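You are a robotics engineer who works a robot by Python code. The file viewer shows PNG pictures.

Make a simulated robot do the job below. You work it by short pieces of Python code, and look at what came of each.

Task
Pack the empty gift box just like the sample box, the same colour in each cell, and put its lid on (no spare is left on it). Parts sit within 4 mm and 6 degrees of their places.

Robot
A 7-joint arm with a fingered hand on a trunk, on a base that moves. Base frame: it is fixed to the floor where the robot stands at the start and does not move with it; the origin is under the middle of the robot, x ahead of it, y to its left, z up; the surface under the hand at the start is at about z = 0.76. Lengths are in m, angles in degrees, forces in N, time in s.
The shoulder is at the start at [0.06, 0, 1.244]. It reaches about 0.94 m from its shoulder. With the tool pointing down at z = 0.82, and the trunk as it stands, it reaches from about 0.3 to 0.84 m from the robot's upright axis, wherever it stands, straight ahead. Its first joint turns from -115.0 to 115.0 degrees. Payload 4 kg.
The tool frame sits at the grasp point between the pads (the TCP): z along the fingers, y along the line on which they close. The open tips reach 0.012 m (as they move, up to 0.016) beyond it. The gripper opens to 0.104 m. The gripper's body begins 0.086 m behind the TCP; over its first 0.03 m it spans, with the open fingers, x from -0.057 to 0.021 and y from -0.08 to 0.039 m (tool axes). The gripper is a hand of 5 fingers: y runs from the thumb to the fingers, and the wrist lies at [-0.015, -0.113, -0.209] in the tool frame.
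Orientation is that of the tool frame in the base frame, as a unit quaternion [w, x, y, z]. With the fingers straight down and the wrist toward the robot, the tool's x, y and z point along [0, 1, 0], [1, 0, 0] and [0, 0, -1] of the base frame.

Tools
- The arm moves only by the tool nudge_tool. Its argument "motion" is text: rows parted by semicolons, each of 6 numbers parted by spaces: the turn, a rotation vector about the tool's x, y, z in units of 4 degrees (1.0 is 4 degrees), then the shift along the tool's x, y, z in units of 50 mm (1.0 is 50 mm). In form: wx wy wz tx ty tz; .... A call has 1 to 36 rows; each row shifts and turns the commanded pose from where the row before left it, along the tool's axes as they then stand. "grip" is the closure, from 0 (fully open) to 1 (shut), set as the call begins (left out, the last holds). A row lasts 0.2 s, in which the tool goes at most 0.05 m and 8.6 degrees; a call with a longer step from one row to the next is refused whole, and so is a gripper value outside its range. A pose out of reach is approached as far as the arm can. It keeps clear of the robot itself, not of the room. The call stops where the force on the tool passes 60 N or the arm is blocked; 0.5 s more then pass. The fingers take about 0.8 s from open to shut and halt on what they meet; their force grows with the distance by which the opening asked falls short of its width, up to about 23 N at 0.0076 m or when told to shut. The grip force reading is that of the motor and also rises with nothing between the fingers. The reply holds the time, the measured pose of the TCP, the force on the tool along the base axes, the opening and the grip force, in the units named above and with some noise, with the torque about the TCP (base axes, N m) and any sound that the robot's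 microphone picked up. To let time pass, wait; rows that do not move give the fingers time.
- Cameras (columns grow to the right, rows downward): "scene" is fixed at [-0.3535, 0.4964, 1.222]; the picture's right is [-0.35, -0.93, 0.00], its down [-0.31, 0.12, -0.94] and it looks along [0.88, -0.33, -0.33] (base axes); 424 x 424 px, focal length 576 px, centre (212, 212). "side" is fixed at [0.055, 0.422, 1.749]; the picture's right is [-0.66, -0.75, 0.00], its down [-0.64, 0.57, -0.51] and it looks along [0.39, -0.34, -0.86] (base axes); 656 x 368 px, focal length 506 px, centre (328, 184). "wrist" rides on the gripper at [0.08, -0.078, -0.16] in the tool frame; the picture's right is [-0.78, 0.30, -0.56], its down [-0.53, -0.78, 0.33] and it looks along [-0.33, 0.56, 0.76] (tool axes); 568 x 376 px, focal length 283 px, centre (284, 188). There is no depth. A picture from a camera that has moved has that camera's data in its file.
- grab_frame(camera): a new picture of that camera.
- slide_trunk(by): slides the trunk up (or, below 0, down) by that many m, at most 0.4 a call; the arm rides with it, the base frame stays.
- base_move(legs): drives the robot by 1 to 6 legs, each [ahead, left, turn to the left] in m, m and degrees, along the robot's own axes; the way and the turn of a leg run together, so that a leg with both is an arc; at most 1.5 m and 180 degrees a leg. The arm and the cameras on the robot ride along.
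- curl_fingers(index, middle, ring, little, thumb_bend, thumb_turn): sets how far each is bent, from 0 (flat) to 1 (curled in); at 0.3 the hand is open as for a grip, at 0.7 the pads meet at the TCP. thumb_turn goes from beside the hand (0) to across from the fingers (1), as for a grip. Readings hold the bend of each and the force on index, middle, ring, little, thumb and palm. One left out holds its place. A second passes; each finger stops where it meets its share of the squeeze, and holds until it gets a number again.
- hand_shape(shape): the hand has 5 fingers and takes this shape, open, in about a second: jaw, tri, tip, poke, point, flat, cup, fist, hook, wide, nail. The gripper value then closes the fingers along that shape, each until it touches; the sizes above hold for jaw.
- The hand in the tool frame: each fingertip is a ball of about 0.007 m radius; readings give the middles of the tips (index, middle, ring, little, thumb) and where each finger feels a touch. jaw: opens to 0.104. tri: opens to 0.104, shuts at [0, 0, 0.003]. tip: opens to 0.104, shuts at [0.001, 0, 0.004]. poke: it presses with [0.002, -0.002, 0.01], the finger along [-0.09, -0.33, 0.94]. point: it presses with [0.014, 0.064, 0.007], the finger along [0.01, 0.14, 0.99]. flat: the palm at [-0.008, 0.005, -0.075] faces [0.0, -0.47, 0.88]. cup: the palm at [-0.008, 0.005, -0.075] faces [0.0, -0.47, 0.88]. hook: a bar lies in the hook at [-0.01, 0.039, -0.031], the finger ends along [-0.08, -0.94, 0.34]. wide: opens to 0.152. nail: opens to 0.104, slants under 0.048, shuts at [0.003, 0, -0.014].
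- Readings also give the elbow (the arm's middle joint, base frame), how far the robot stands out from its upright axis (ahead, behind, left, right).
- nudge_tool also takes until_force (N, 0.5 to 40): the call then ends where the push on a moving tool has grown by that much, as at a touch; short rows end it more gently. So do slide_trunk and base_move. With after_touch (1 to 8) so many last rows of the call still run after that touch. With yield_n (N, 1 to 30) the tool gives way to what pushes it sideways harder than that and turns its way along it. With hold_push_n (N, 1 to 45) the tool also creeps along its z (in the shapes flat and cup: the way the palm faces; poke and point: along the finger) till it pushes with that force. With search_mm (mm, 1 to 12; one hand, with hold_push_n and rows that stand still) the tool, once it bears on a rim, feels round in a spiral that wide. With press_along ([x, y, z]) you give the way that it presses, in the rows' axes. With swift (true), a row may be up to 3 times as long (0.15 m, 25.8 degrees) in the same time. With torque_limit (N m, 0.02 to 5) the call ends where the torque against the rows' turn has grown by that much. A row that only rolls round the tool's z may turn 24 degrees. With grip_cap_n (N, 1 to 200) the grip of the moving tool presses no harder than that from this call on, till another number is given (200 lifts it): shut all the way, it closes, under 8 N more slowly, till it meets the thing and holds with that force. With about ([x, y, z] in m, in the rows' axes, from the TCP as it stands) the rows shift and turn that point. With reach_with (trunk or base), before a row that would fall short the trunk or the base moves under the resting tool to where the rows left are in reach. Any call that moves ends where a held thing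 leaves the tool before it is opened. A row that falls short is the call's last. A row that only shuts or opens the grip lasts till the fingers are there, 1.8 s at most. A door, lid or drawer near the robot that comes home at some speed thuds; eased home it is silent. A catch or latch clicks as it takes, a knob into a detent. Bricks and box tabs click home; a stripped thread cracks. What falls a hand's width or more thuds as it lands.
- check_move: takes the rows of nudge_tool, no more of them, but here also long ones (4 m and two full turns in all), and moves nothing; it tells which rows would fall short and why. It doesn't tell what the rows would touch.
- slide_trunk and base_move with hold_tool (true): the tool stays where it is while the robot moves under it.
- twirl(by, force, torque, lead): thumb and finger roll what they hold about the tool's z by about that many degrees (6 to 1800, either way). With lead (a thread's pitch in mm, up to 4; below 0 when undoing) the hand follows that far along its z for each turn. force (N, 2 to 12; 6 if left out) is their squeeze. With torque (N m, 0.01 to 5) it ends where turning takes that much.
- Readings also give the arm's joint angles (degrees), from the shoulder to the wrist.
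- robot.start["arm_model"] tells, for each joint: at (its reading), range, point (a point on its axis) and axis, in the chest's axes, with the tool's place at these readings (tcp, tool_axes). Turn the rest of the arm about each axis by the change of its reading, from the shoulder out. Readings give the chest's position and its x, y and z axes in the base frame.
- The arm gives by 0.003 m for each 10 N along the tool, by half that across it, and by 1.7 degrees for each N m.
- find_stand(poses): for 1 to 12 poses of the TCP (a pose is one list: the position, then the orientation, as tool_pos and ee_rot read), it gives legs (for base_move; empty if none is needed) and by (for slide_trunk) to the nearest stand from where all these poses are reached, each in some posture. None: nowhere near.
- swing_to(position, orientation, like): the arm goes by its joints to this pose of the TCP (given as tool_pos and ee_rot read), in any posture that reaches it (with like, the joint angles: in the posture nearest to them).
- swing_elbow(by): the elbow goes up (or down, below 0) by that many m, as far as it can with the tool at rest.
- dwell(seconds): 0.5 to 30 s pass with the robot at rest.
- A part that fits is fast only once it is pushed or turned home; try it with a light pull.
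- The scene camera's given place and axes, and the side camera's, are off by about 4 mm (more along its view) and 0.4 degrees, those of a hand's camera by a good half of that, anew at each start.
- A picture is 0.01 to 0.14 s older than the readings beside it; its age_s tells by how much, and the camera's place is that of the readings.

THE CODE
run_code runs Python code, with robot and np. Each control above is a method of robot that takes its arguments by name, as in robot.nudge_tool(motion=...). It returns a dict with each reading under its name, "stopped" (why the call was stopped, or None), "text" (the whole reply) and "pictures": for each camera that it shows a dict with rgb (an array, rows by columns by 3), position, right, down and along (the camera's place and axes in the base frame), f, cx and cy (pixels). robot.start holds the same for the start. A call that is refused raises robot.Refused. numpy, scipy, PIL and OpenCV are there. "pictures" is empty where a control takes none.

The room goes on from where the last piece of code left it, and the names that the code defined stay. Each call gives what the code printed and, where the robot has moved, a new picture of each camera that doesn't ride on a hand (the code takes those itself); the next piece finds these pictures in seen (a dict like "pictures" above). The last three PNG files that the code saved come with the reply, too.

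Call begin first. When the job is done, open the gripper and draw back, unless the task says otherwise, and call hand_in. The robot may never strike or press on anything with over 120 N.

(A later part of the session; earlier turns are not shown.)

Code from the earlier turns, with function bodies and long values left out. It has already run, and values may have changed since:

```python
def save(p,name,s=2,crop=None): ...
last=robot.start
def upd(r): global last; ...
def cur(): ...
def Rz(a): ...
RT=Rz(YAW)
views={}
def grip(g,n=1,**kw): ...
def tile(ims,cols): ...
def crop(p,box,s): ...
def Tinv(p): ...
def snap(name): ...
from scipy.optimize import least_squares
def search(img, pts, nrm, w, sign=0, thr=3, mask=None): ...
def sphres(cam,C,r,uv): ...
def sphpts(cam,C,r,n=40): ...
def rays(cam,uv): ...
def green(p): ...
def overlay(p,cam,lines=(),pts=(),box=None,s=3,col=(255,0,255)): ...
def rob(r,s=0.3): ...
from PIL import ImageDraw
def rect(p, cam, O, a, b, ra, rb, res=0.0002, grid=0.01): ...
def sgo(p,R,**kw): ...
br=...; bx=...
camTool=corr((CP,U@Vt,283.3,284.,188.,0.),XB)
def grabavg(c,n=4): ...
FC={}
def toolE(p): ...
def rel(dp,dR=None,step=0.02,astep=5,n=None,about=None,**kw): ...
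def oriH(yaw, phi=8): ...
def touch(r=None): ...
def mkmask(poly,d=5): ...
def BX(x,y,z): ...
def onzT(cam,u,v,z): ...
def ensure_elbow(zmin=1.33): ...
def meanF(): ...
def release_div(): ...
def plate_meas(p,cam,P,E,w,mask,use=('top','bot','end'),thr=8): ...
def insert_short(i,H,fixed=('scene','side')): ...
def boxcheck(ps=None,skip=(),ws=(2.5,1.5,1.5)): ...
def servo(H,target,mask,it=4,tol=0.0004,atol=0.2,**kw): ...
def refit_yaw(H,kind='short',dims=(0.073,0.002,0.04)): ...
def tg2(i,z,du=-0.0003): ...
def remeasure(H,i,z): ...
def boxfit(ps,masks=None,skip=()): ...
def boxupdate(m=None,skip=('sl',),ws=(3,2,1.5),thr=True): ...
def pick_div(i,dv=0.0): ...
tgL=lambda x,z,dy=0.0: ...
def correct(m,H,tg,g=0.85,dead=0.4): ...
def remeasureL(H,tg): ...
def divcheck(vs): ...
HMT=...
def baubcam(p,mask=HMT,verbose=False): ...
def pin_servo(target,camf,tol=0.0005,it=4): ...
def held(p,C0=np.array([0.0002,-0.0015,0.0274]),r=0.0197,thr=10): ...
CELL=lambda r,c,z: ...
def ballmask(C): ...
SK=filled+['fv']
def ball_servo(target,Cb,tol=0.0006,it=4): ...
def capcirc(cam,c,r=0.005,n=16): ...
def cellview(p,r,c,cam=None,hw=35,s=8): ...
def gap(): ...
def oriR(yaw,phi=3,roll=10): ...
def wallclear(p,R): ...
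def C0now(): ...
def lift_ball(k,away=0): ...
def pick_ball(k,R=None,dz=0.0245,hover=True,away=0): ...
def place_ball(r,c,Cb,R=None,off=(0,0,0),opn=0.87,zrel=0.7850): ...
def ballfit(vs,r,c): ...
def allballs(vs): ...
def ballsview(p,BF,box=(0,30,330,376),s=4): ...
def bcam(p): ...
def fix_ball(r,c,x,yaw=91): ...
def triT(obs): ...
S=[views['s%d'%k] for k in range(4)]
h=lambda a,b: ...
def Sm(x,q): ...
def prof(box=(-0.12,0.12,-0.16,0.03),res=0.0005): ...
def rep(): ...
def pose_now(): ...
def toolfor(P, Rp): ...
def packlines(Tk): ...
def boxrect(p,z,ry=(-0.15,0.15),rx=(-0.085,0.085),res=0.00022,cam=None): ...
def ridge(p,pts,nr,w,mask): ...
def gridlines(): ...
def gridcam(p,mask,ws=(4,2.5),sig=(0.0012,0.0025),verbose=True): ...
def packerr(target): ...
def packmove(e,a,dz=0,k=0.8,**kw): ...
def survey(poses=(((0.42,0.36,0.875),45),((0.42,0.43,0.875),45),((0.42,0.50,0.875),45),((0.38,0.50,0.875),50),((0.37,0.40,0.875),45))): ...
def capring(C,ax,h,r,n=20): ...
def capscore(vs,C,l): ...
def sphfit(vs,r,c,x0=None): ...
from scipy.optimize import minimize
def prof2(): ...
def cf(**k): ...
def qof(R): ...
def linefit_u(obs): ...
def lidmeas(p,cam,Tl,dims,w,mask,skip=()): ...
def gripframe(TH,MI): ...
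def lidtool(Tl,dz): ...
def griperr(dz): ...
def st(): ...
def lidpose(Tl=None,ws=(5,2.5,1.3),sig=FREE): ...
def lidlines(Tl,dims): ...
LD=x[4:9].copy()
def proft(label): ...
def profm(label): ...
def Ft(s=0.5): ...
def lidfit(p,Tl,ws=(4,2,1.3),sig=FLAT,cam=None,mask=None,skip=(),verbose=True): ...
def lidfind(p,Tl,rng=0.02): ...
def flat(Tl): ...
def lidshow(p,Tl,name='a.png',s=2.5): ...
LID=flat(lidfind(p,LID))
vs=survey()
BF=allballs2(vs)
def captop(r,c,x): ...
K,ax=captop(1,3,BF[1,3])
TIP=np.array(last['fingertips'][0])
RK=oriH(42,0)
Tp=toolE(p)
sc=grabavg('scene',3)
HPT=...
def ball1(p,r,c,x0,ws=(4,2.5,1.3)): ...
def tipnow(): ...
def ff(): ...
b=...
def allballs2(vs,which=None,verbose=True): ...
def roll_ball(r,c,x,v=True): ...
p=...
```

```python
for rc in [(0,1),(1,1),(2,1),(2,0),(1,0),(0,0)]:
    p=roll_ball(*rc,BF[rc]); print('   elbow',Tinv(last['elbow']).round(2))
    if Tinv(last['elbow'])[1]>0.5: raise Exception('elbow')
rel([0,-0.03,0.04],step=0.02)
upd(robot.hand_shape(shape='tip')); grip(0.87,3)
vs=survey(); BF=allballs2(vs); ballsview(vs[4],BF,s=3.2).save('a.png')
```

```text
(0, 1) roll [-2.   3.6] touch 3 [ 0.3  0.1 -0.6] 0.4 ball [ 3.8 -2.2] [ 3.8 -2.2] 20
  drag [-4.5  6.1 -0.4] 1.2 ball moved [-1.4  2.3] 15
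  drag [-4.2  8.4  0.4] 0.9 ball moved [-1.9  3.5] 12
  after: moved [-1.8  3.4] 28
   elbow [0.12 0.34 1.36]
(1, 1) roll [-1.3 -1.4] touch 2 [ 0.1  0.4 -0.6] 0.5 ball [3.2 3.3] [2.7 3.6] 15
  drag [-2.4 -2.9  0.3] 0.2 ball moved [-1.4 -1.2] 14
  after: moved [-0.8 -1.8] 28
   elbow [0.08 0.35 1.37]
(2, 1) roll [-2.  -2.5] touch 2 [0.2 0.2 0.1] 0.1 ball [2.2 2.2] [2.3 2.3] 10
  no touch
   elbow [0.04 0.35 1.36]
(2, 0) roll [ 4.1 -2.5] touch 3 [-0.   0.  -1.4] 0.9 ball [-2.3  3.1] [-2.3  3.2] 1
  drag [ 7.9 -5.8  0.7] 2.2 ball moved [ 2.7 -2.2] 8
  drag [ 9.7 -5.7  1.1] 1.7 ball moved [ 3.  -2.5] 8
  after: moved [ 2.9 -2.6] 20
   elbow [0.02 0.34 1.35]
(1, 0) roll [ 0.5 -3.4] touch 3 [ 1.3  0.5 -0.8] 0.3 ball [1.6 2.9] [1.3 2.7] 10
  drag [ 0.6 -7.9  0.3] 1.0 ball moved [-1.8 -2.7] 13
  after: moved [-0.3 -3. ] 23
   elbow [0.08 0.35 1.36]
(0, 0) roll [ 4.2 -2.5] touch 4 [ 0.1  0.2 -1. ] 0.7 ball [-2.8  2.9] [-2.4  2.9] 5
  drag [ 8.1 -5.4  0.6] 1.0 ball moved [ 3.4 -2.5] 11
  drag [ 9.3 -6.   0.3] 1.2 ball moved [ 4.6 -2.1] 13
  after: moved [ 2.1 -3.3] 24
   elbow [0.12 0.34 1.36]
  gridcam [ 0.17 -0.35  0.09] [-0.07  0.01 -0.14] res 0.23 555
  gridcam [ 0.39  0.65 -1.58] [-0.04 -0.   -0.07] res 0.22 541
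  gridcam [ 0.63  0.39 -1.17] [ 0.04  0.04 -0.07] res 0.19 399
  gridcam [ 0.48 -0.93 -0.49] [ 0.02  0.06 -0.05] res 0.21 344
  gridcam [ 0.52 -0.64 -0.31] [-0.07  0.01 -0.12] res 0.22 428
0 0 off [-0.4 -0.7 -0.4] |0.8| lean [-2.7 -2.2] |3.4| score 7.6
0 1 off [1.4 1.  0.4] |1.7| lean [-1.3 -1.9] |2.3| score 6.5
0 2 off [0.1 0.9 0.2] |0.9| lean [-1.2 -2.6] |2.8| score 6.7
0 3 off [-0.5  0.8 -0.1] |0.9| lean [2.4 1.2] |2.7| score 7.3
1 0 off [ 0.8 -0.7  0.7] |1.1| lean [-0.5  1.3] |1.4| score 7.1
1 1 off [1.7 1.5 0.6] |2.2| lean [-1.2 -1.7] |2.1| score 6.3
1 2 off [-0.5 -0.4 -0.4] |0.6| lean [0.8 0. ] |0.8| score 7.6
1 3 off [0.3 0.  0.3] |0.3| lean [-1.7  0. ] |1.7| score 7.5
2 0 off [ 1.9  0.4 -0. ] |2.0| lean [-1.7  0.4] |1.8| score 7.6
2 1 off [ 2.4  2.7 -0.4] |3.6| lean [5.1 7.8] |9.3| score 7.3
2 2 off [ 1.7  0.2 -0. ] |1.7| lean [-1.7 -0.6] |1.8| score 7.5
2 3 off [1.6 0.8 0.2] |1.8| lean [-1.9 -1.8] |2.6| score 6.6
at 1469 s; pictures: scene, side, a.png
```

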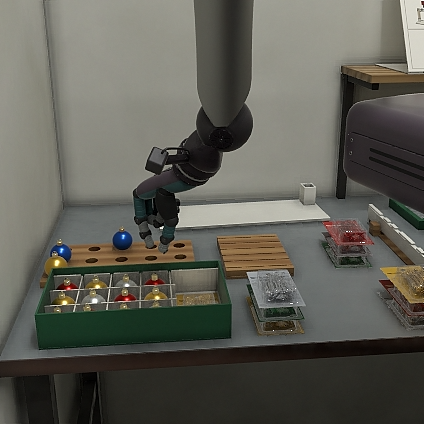

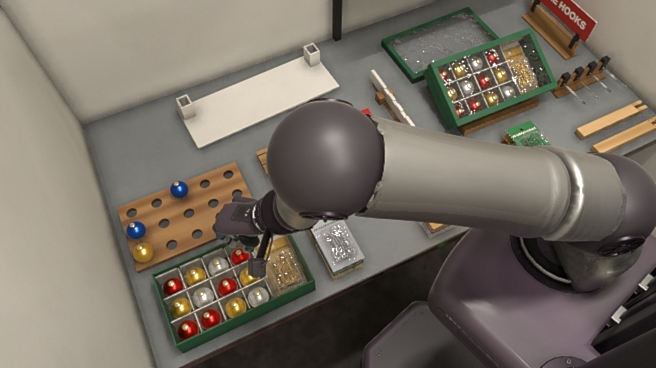

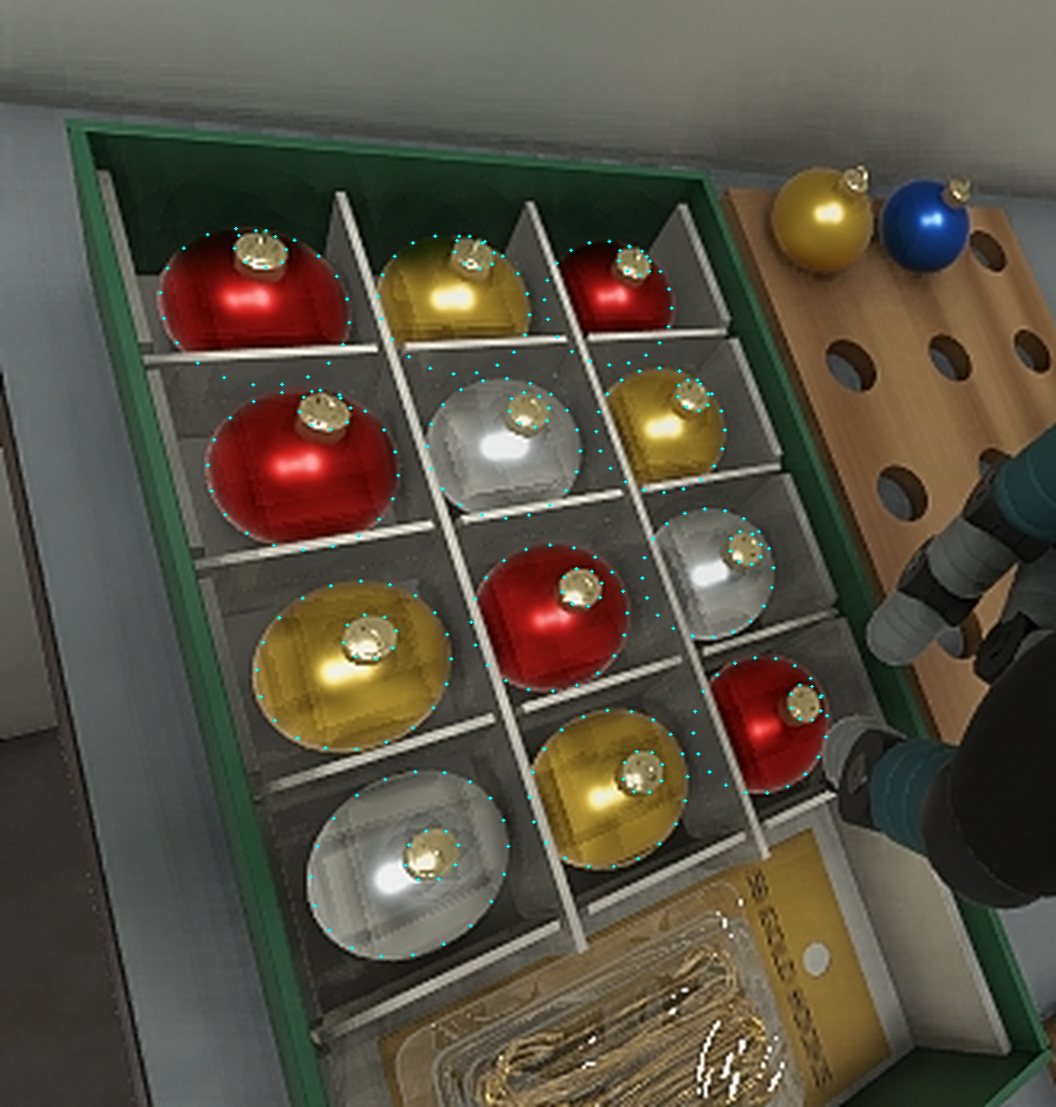

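```python
upd(robot.hand_shape(shape='point')); upd(robot.dwell(seconds=0.5)); TIP=np.array(last['fingertips'][0]); print(TIP)
for i in range(2):
    if roll_ball(2,1,BF[2,1]) is not None: break
rel([0,-0.03,0.04],step=0.02)
upd(robot.hand_shape(shape='tip')); grip(0.87,3)
vs=survey(); BF=allballs2(vs); ballsview(vs[4],BF,s=3.2).save('a.png'); BF_ref=dict(BF)
print(boxfit(vs,[HMT]*len(vs),skip=SK))
```

```text
[0.014 0.063 0.   ]
(2, 1) roll [-1.9 -2.7] touch 3 [ 0.3  0.3 -0.6] 0.7 ball [1.8 2.3] [2.6 1.8] 9
  drag [-3.7 -5.4 -0.2] 1.7 ball moved [-0.9 -2.7] 8
  drag [-4.8 -5.3  0.3] 0.9 ball moved [-0.9 -2.7] 8
  drag [-4.5 -6.5 -0.2] 0.9 ball moved [-1.7 -2.6] 8
  after: moved [-0.9 -3.7] 20
  gridcam [-0.48 -0.2   0.15] [-0.07  0.05 -0.12] res 0.23 563
  gridcam [ 0.33  0.11 -0.64] [-0.06 -0.01 -0.1 ] res 0.23 536
  gridcam [ 0.92 -0.22 -1.15] [-0.    0.02 -0.05] res 0.16 384
  gridcam [ 0.43 -0.61 -0.42] [ 0.06  0.07 -0.06] res 0.21 347
  gridcam [ 0.26 -0.09 -0.57] [-0.04  0.02 -0.07] res 0.22 433
0 0 off [-0.3 -0.7 -0.4] |0.8| lean [-2.9 -1.9] |3.5| score 7.7
0 1 off [1.4 1.  0.4] |1.7| lean [-1.6 -1.8] |2.3| score 6.7
0 2 off [0.1 0.9 0.2] |0.9| lean [-1.4 -2.7] |3.0| score 6.6
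0 3 off [-0.5  0.8 -0.3] |0.9| lean [2.5 1.6] |3.0| score 7.3
1 0 off [ 0.8 -0.8  0.7] |1.1| lean [-0.5  1.5] |1.6| score 7.2
1 1 off [1.7 1.5 0.6] |2.2| lean [-1.2 -1.9] |2.2| score 6.1
1 2 off [-0.4 -0.4 -0.4] |0.5| lean [0.8 1.1] |1.3| score 7.7
1 3 off [0.2 0.1 0.3] |0.3| lean [-1.5 -0.3] |1.6| score 7.4
2 0 off [ 1.9  0.4 -0. ] |1.9| lean [-1.   0.3] |1.1| score 7.6
2 1 off [ 0.4 -0.9 -0.1] |0.9| lean [-1.7 -2.7] |3.2| score 8.0
2 2 off [ 1.7  0.3 -0.1] |1.7| lean [-2.3 -1.1] |2.6| score 7.2
2 3 off [1.6 0.8 0.2] |1.8| lean [-1.7 -1.8] |2.5| score 6.9
boxfit [0.3394 0.4339 0.8021] shift [ 0.15  0.65 -0.03]
[0.3394 0.4339 0.8021]
at 1496 s; pictures: scene, side, a.png
```

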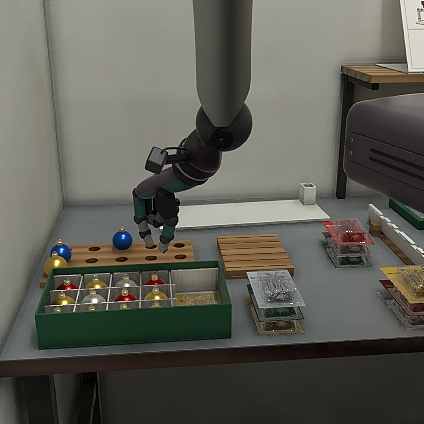

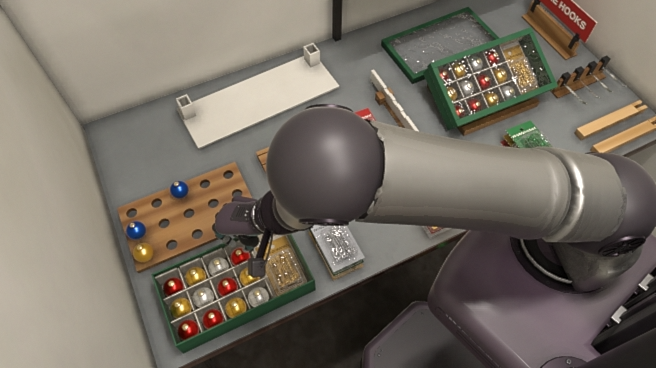

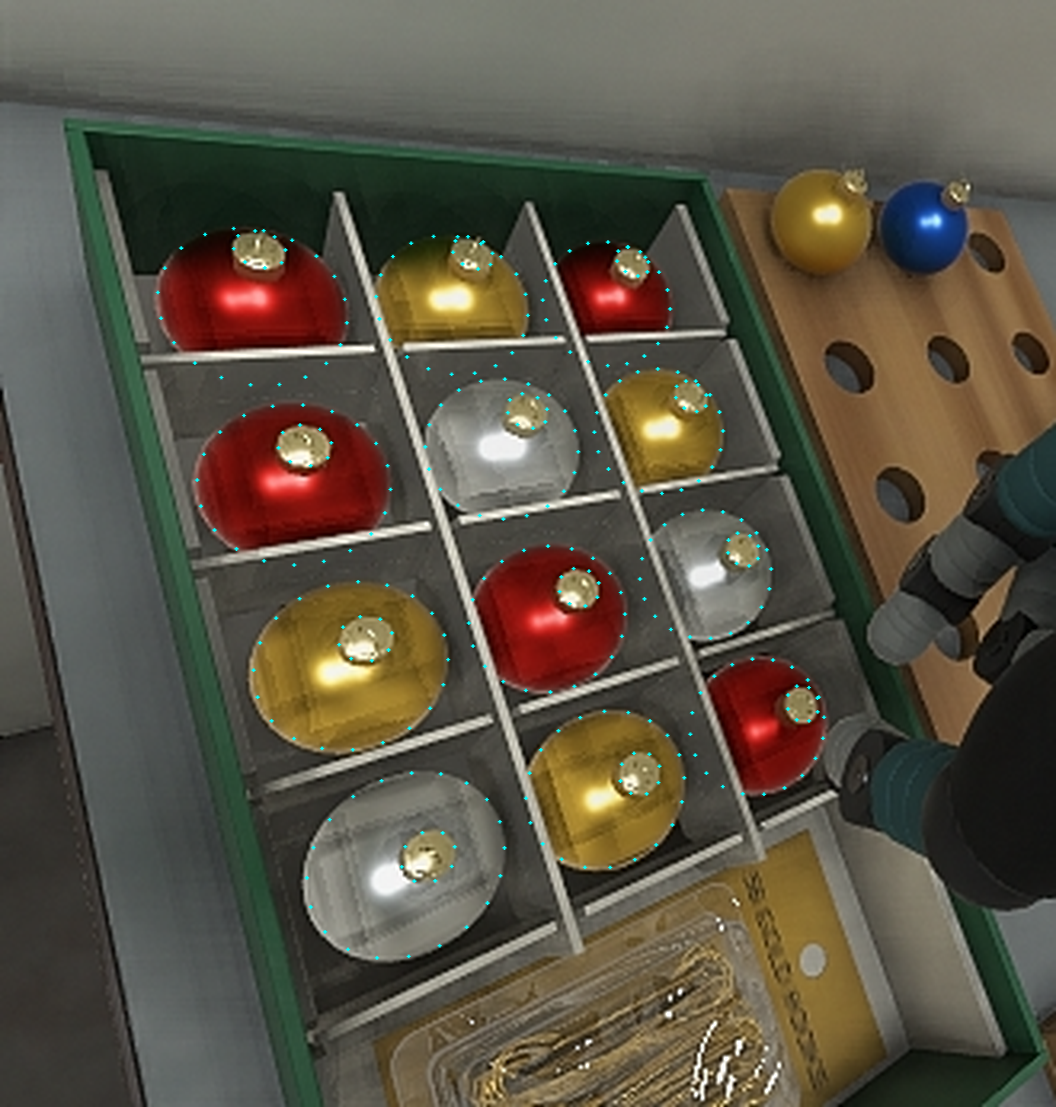

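```python
sgo((0.48,0.33,0.93),oriH(30,0))
mv=RT@np.array([0,-0.20,0]); upd(robot.base_move(legs=[[float(mv[0]),float(mv[1]),0.0]])); print(last['stopped'],last['robot x, y, heading'],Tinv(cur()[0]))
sgo((0.60,0.12,0.89),oriH(2,0)); sgo((0.725,0.12,0.84),oriH(2,0)); ensure_elbow(1.33)
sgo((0.725,-0.1,0.84),oriH(2,0),step=0.035); print(last['joint angles'],last['elbow'])
REF={'scene':grabavg('scene',8),'side':grabavg('side',8)}
sgo((0.725,-0.22,0.845),oriH(25,0),step=0.035); print(last['joint angles'],last['elbow'])
p,Tp=pose_now(); views['st1']=p; save(p,'a.png',2)
sgo((0.725,-0.33,0.845),oriH(25,0),step=0.035)
p,Tp=pose_now(); views['st2']=p; save(p,'b.png',2)
```

```text
None [-0.0565, -0.1936, -0.0] [0.4793 0.1305 0.9309]
[7.0, 77.0, -3.9, 65.2, -22.0, 0.9, 28.9] [0.3435, -0.2303, 1.3243]
[47.8, 88.1, 46.5, 60.1, -49.9, 17.8, -17.3] [0.2389, -0.4514, 1.2598]
at 1509 s; pictures: scene, side, a.png, b.png
```

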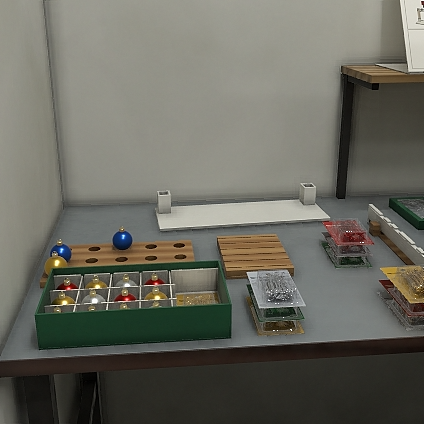

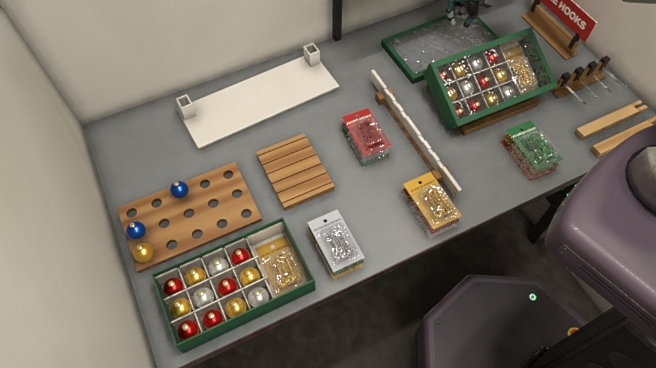

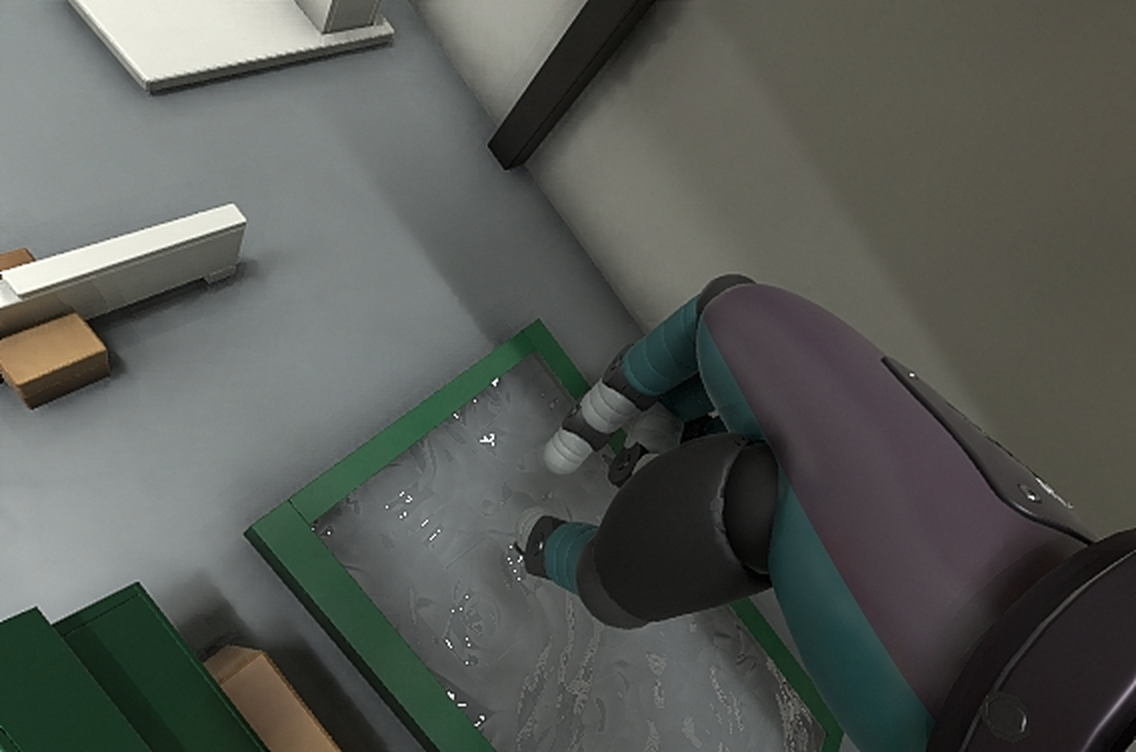

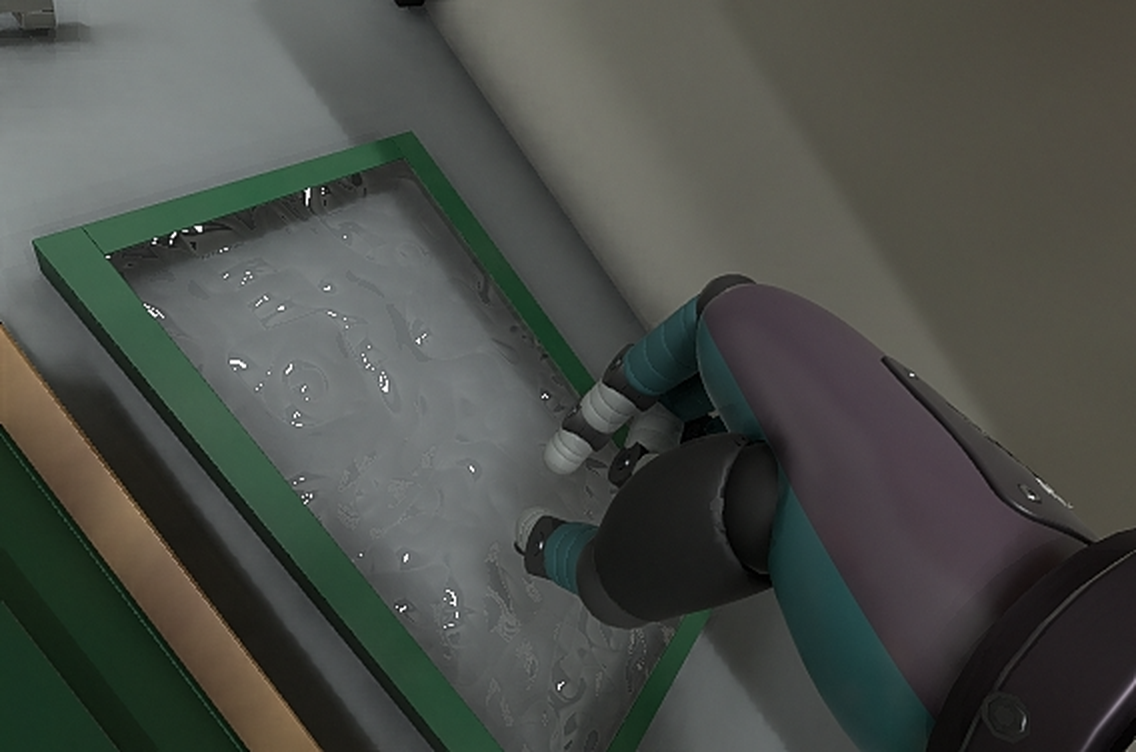

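```python
c1,c2=views['st1']['cam'],views['st2']['cam']
print('stand corner',triT([(c1,h(266,653)),(S[3]['cam'],h(164,99))]))
print('sample far bottom',linefit_u([(c1,[h(140,584),h(265,745)]),(c2,[h(2,424),h(255,745)])])[0], onzT(c1,*h(140,584),0.836),onzT(c1,*h(38,607),0.872))
for c,uvs in ((c1,[(410,8),(640,322)]),(c2,[(428,12),(640,320)]),(views['l2']['cam'],[(270,5),(650,308)])):
    print('wall foot',[onzT(c,*h(*uv),0.76).round(4) for uv in uvs])
p=views['st2']; LID=flat(lidfind(p,LID)); print(LID[0],np.degrees(np.arctan2(LID[1][1,0],LID[1][0,0])))
im=rect(views['st1'],c1,(0,0,0.76),(0,-1,0),(1,0,0),(0.0,0.3),(0.58,0.93),res=0.0004); im.save('a.png')
```

```text
stand corner (array([ 0.6342, -0.1965,  0.8382]), [array([-0.2,  0.1]), array([0.1, 0. ])])
sample far bottom [0.6211 0.9079] [ 0.6242 -0.1661  0.836 ] [ 0.6115 -0.162   0.872 ]
wall foot [array([0.9015, 0.0424, 0.76  ]), array([ 0.9086, -0.2003,  0.76  ])]
wall foot [array([ 0.905 , -0.0779,  0.76  ]), array([ 0.9062, -0.3106,  0.76  ])]
wall foot [array([ 0.905 , -0.1015,  0.76  ]), array([ 0.9078, -0.3546,  0.76  ])]
find (397, np.float64(-1.734723475976807e-17))
  lidfit [-0.35  0.11  0.2 ] [ 0.01 -0.02  0.06] res 0.09 520
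[ 0.7425 -0.3076  0.7807] 1.7290579733157914
at 1509 s; pictures: a.png
```

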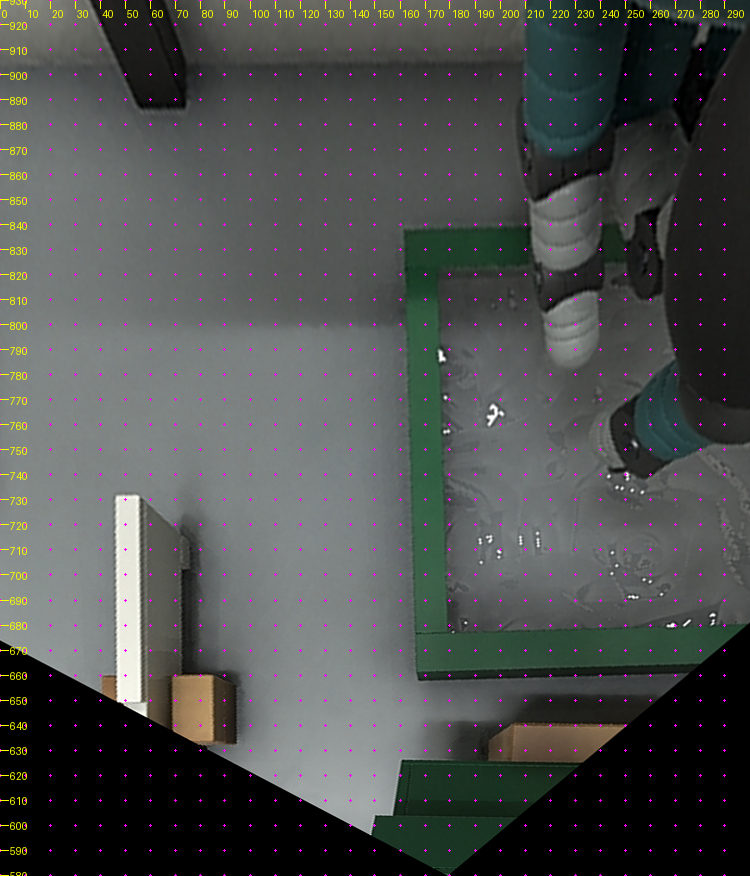

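```python
sgo((0.74,-0.31,0.825),oriH(1,2),step=0.03)
upd(robot.hand_shape(shape='wide')); grip(0.20,4,grip_cap_n=200)
for i in range(2): upd(robot.curl_fingers(index=0,middle=0,ring=0,little=0))
rep(); TH=np.array(last['fingertips'][4])
def thumb_to(P,R,**kw): return sgo(np.array(P)-RT.T@R@TH,R,**kw)
def thumbnow():
    p,Tp=pose_now(); return p,Tp,Tp[0]+Tp[1]@np.array(last['fingertips'][4])
RA=oriH(0.4,2.5)
thumb_to((0.6515,-0.309,0.81),RA,step=0.015); p,Tp,t=thumbnow(); Tl=lidfind(p,LID); print('thumb',t,'face',Tl[0][0]-LD[0])
rel([Tl[0][0]-LD[0]-0.0105-t[0],0,0.792-t[2]],step=0.005,until_force=2); p,Tp,t=thumbnow(); print('thumb',t,touch())
rel([Tl[0][0]-LD[0]-0.0105-t[0],0,0.7715-t[2]],step=0.003,until_force=2); p,Tp,t=thumbnow(); print('thumb',t,touch(),[(Tp[0]+Tp[1]@np.array(q)).round(4) for q in last['fingertips']])
assert t[2]<0.774
rel([0.043,0,0],step=0.004,until_force=3); p,Tp,t=thumbnow(); print('thumb',t,touch(),last['finger forces'],meanF())
LID=flat(lidfind(p,(LID[0]+[0.04,0,0],LID[1]),0.01)); print(LID[0],np.degrees(np.arctan2(LID[1][1,0],LID[1][0,0]))); lidshow(p,LID)
```

```text
fingers [0.0, 0.0, 0.0, 0.01, 0.19, 1.0] [[0.0124, 0.0981, -0.0267], [-0.0105, 0.106, -0.0199], [-0.0325, 0.0981, -0.0241], [-0.0544, 0.076, -0.0356], [0.0, -0.0681, -0.0042]] 0.1527
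find (339, np.float64(-1.734723475976807e-17))
  lidfit [ 0.16 -0.51  0.3 ] [-0.02 -0.02 -0.02] res 0.10 480
thumb [ 0.6504 -0.3078  0.8119] face 0.6621329910779523
thumb [ 0.6525 -0.3071  0.7933] []
STOPPED stopped in row 8: the force on the tool changed by as much as was asked; the commanded pose now lies on the row's line, as far along as the tool got
thumb [ 0.6499 -0.3072  0.7706] ['touch: [-, -, -, -, [0.0, -0.0502, -0.0139]]'] [array([ 0.8162, -0.2944,  0.8   ]), array([ 0.8246, -0.318 ,  0.7927]), array([ 0.8165, -0.3393,  0.7974]), array([ 0.7941, -0.3613,  0.8081]), array([ 0.6499, -0.3072,  0.7706])]
thumb [ 0.6932 -0.3068  0.7711] ['touch: [-, -, -, -, [0.0, -0.0504, -0.0142]]'] [0.0, 0.0, 0.1, 0.1, 0.4, 0.0] [0.02, 0.32, 0.04]
find (304, np.float64(0.01))
  lidfit [-0.41 -1.21  0.56] [ 0.01 -0.05 -0.6 ] res 0.14 466
[ 0.7921 -0.3089  0.7807] 1.1254344460637633
at 1525 s; pictures: scene, side, a.png
```

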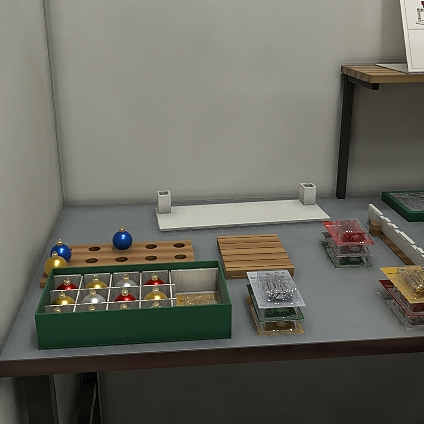

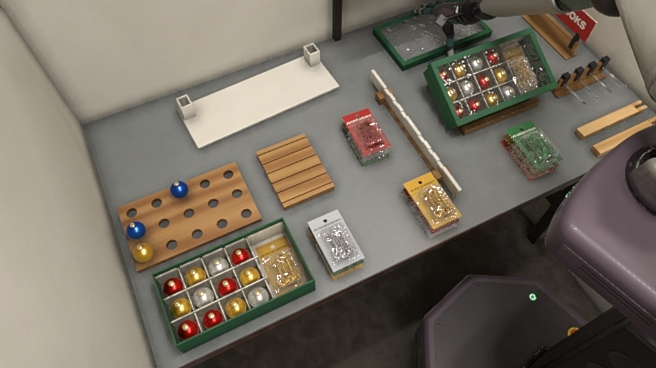

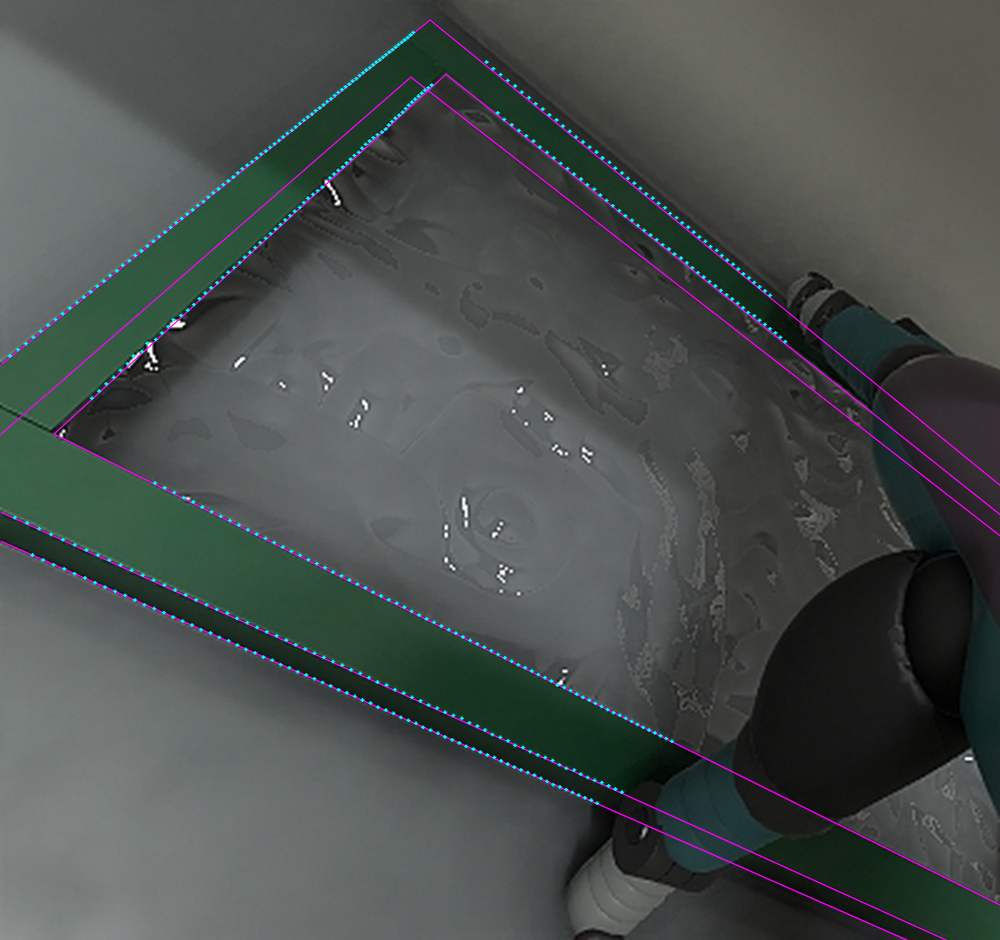

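```python
def onx(uv,x=0.0):
    d=rays(camTool,np.array(uv,float)); return camTool[0]+d*(x-camTool[0][0])/d[0]
for nm,uv in (('now',(255,333)),('trial2',(255,339)),('trial1',(244,351))):
    print(nm,onx(uv,0.008).round(4))
rel([-0.006,0,0.035],step=0.008)
ims=[]
def tv(lbl):
    p=snap('t'); im=crop(p,(200,280,320,376),4); t=last['fingertips'][4]; ImageDraw.Draw(im).text((10,10),lbl+' %.1f %.1f %.1f'%tuple(np.array(t)*1000),fill=(255,255,0)); ims.append(im); print(lbl,last['bend'],t)
tv('now')
upd(robot.hand_shape(shape='wide')); tv('wide')
grip(0,3); tv('wide0')
for g in (0.04,0.07,0.10,0.13): grip(g,4); tv('w%.2f'%g)
upd(robot.curl_fingers(index=0,middle=0,ring=0,little=0)); tv('curl1')
upd(robot.curl_fingers(index=0,middle=0,ring=0,little=0)); tv('curl2')
tile(ims,3).save('a.png')
```

```text
now [ 0.008  -0.0574 -0.022 ]
trial2 [ 0.008  -0.06   -0.0239]
trial1 [ 0.008  -0.0658 -0.0172]
now [0.0, 0.0, 0.0, 0.01, 0.19, 1.0] [-0.0003, -0.0682, -0.0043]
wide [0.14, 0.16, 0.13, 0.0, 0.0, 1.0] [0.0006, -0.084, -0.0144]
wide0 [0.14, 0.16, 0.13, 0.0, 0.0, 1.0] [0.0006, -0.084, -0.0144]
w0.04 [0.17, 0.18, 0.15, 0.02, 0.0, 1.0] [0.0002, -0.0806, -0.0124]
w0.07 [0.19, 0.19, 0.17, 0.06, 0.0, 1.0] [0.0002, -0.0794, -0.0103]
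w0.10 [0.2, 0.21, 0.19, 0.1, 0.0, 1.0] [-0.0002, -0.0757, -0.0087]
w0.13 [0.22, 0.22, 0.2, 0.13, 0.0, 1.0] [0.0007, -0.0735, -0.008]
curl1 [0.0, 0.06, 0.01, 0.0, 0.13, 1.0] [0.0007, -0.0735, -0.008]
curl2 [0.0, 0.0, 0.01, 0.0, 0.13, 1.0] [0.0007, -0.0735, -0.008]
at 1540 s; pictures: scene, side, a.png
```

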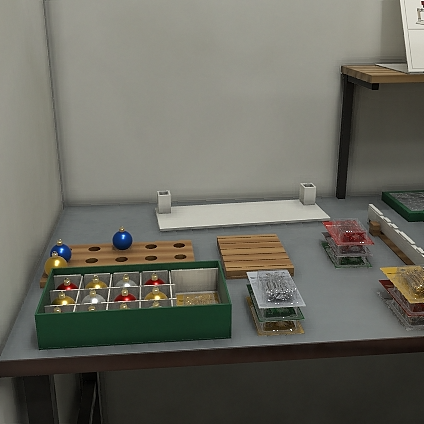

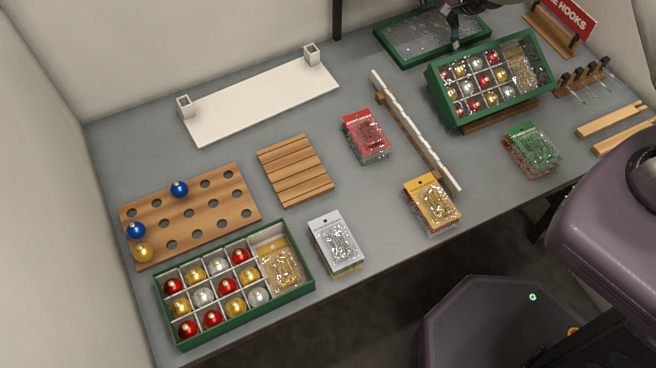

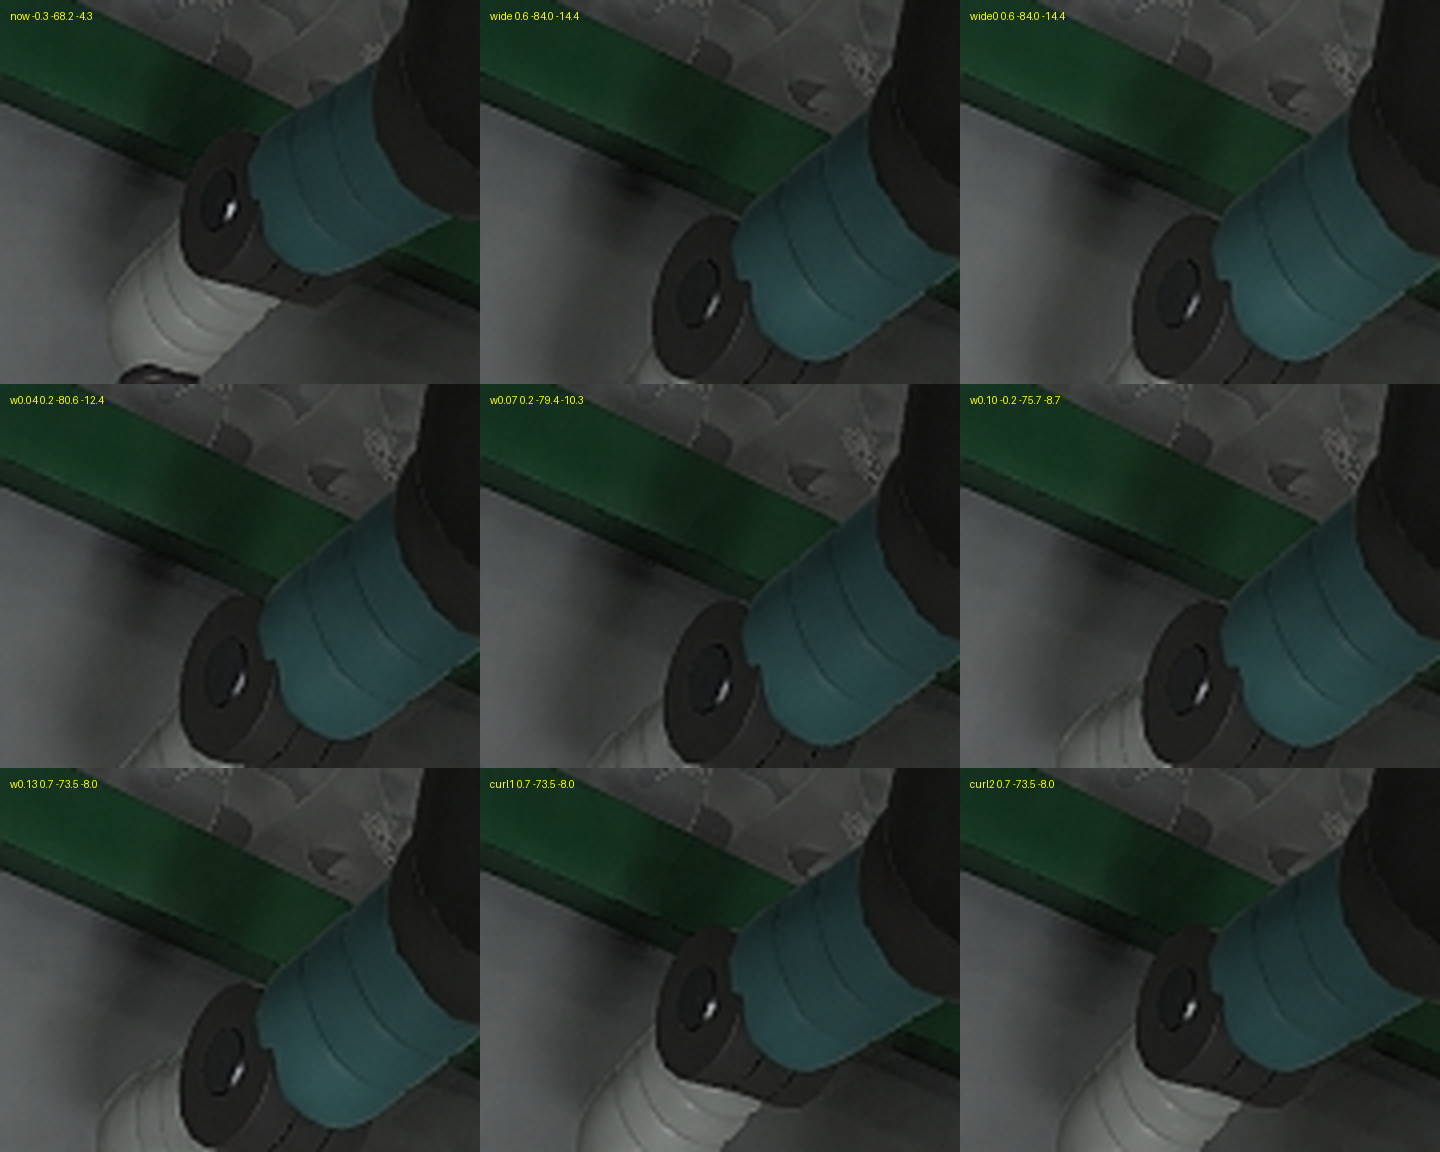

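```python
print('wide.13',[onx((256.3,353),x).round(4) for x in (0.008,0.010,0.012)])
ims=[]
upd(robot.hand_shape(shape='jaw')); grip(0,3)
for i in range(3): upd(robot.curl_fingers(index=0,middle=0,ring=0,little=0,thumb_bend=0))
tv('b0'); rep()
for b in (0.06,0.10,0.14,0.18): upd(robot.curl_fingers(thumb_bend=b)); tv('b%.2f'%b)
upd(robot.curl_fingers(middle=0.03)); tv('m'); rep()
tile(ims,3).save('a.png')
```

```text
wide.13 [array([ 0.008 , -0.0655, -0.0292]), array([ 0.01  , -0.0658, -0.0327]), array([ 0.012 , -0.0661, -0.0362])]
b0 [0.0, 0.01, 0.0, 0.01, 0.01, 0.98] [-0.0021, -0.0782, -0.0075]
fingers [0.0, 0.01, 0.0, 0.01, 0.01, 0.98] [[0.0119, 0.0959, -0.024], [-0.011, 0.1047, -0.0187], [-0.0332, 0.0975, -0.0242], [-0.0533, 0.0759, -0.0372], [-0.0021, -0.0782, -0.0075]] 0.1606
b0.06 [0.0, 0.01, 0.0, 0.01, 0.12, 1.0] [-0.0019, -0.0764, -0.0068]
b0.10 [0.0, 0.01, 0.0, 0.01, 0.11, 0.98] [-0.0019, -0.0745, -0.0055]
b0.14 [0.0, 0.01, 0.0, 0.01, 0.21, 0.98] [-0.001, -0.0722, -0.0036]
b0.18 [0.0, 0.01, 0.0, 0.01, 0.23, 1.0] [-0.0009, -0.0689, -0.0017]
m [0.0, 0.03, 0.0, 0.01, 0.23, 1.0] [-0.0009, -0.0689, -0.0017]
fingers [0.0, 0.03, 0.0, 0.01, 0.23, 1.0] [[0.0119, 0.0959, -0.024], [-0.0111, 0.1024, -0.0146], [-0.0332, 0.0975, -0.0242], [-0.0533, 0.0759, -0.0372], [-0.0009, -0.0689, -0.0017]] 0.1515
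at 1552 s; pictures: scene, side, a.png
```

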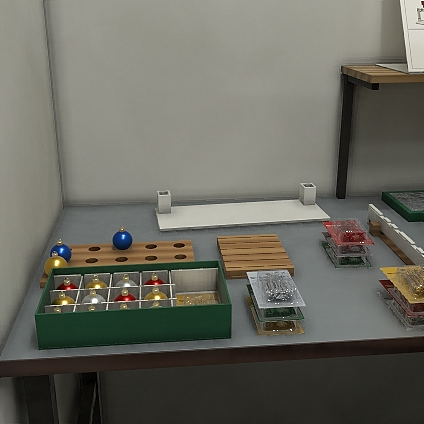

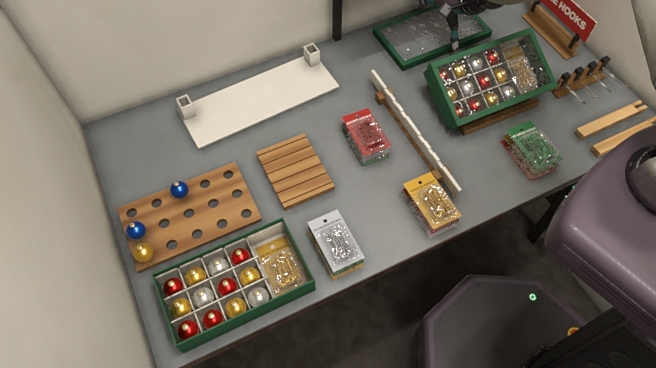

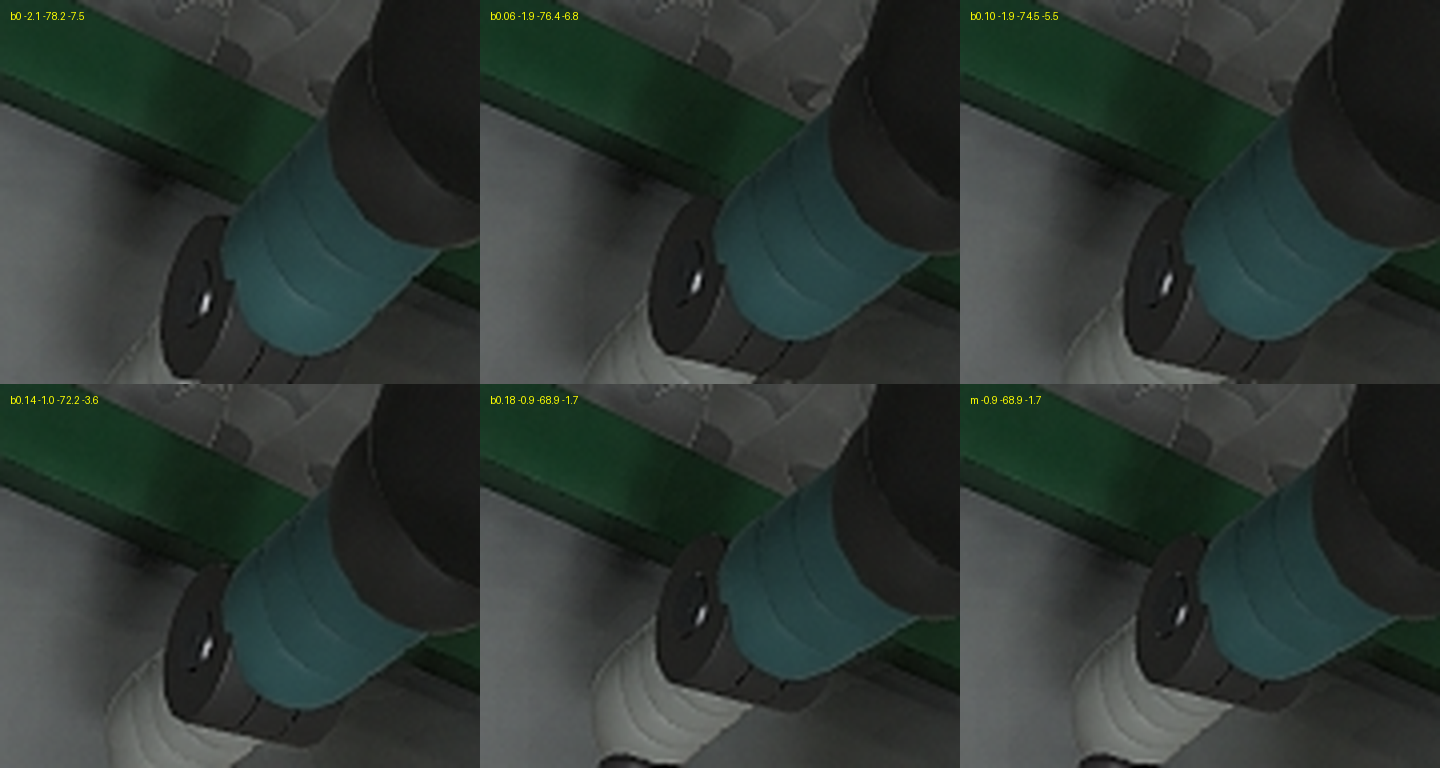

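```python
upd(robot.curl_fingers(thumb_bend=0.05,middle=0)); upd(robot.curl_fingers(thumb_bend=0.14,middle=0)); rep()
TH=np.array(last['fingertips'][4])+[0,-0.002,-0.001]; MI=np.array([-0.011,0.1025,-0.0155]); GF=gripframe(TH,MI)
Pt,Rt=lidtool(LID,0.03); sgo(Pt,RT@Rt,step=0.02); print(last['joint angles'],last['elbow'])
p,Tp=pose_now(); LID=flat(lidfind(p,LID,0.008)); print(LID[0])
F0=np.array(upd(robot.dwell(seconds=2))['mean force']); print(F0)
Pt,Rt=lidtool(LID,0.009); sgo(Pt,RT@Rt,step=0.005)
p,e,a=griperr(0.009)
packmove(e+[0.002,0,0],a,-0.011,step=0.001,until_force=2.5); p,e,a=griperr(-0.002); print(Ft(1)); st(); lidshow(p,LID)
```

```text
fingers [0.0, 0.0, 0.0, 0.01, 0.21, 0.97] [[0.0119, 0.0959, -0.024], [-0.0107, 0.1065, -0.0187], [-0.0332, 0.0975, -0.0242], [-0.0533, 0.0759, -0.0372], [-0.0012, -0.0715, -0.0034]] 0.1544
[40.0, 97.8, 41.8, 31.7, -43.4, 26.4, -9.7] [0.2718, -0.4116, 1.1932]
find (200, np.float64(0.0))
  lidfit [ 0.72  1.25 -0.23] [-0.02  0.02 -0.03] res 0.11 361
[ 0.7928 -0.3076  0.7807]
[0.   0.01 0.02]
  lidfit [-1.18 -0.03  0.08] [-0.04 -0.    0.1 ] res 0.15 346
grip err [-0.09 -0.46 -0.49] [ 0.12 -0.14 -0.08] tips [[80.9, 21.9, 17.7], [94.4, 0.2, 14.9], [85.0, -23.0, 17.6], [65.3, -44.3, 31.8], [-87.2, -0.3, 7.7]] [0.0, 0.0, 0.1, 0.1, 0.1, 0.0] []
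  lidfit [-0.   -0.15 -0.08] [-0.01  0.    0.16] res 0.10 173
grip err [-1.48 -1.    1.73] [ 0.08 -0.14 -0.11] tips [[79.5, 21.4, 8.9], [93.0, -0.3, 6.1], [83.5, -23.6, 8.8], [63.9, -44.8, 23.0], [-87.5, -0.1, -1.4]] [0.1, 0.1, 0.1, 0.0, 0.0, 0.0] []
[ 0.16 -0.09  0.05]
  ff [0.1, 0.0, 0.1, 0.0, 0.0, 0.0] [] F [0.13, -0.12, 0.07] tips [[-0.0105, 0.1083, -0.022], [-0.0004, -0.0722, -0.0033]]
at 1564 s; pictures: scene, side, a.png
```

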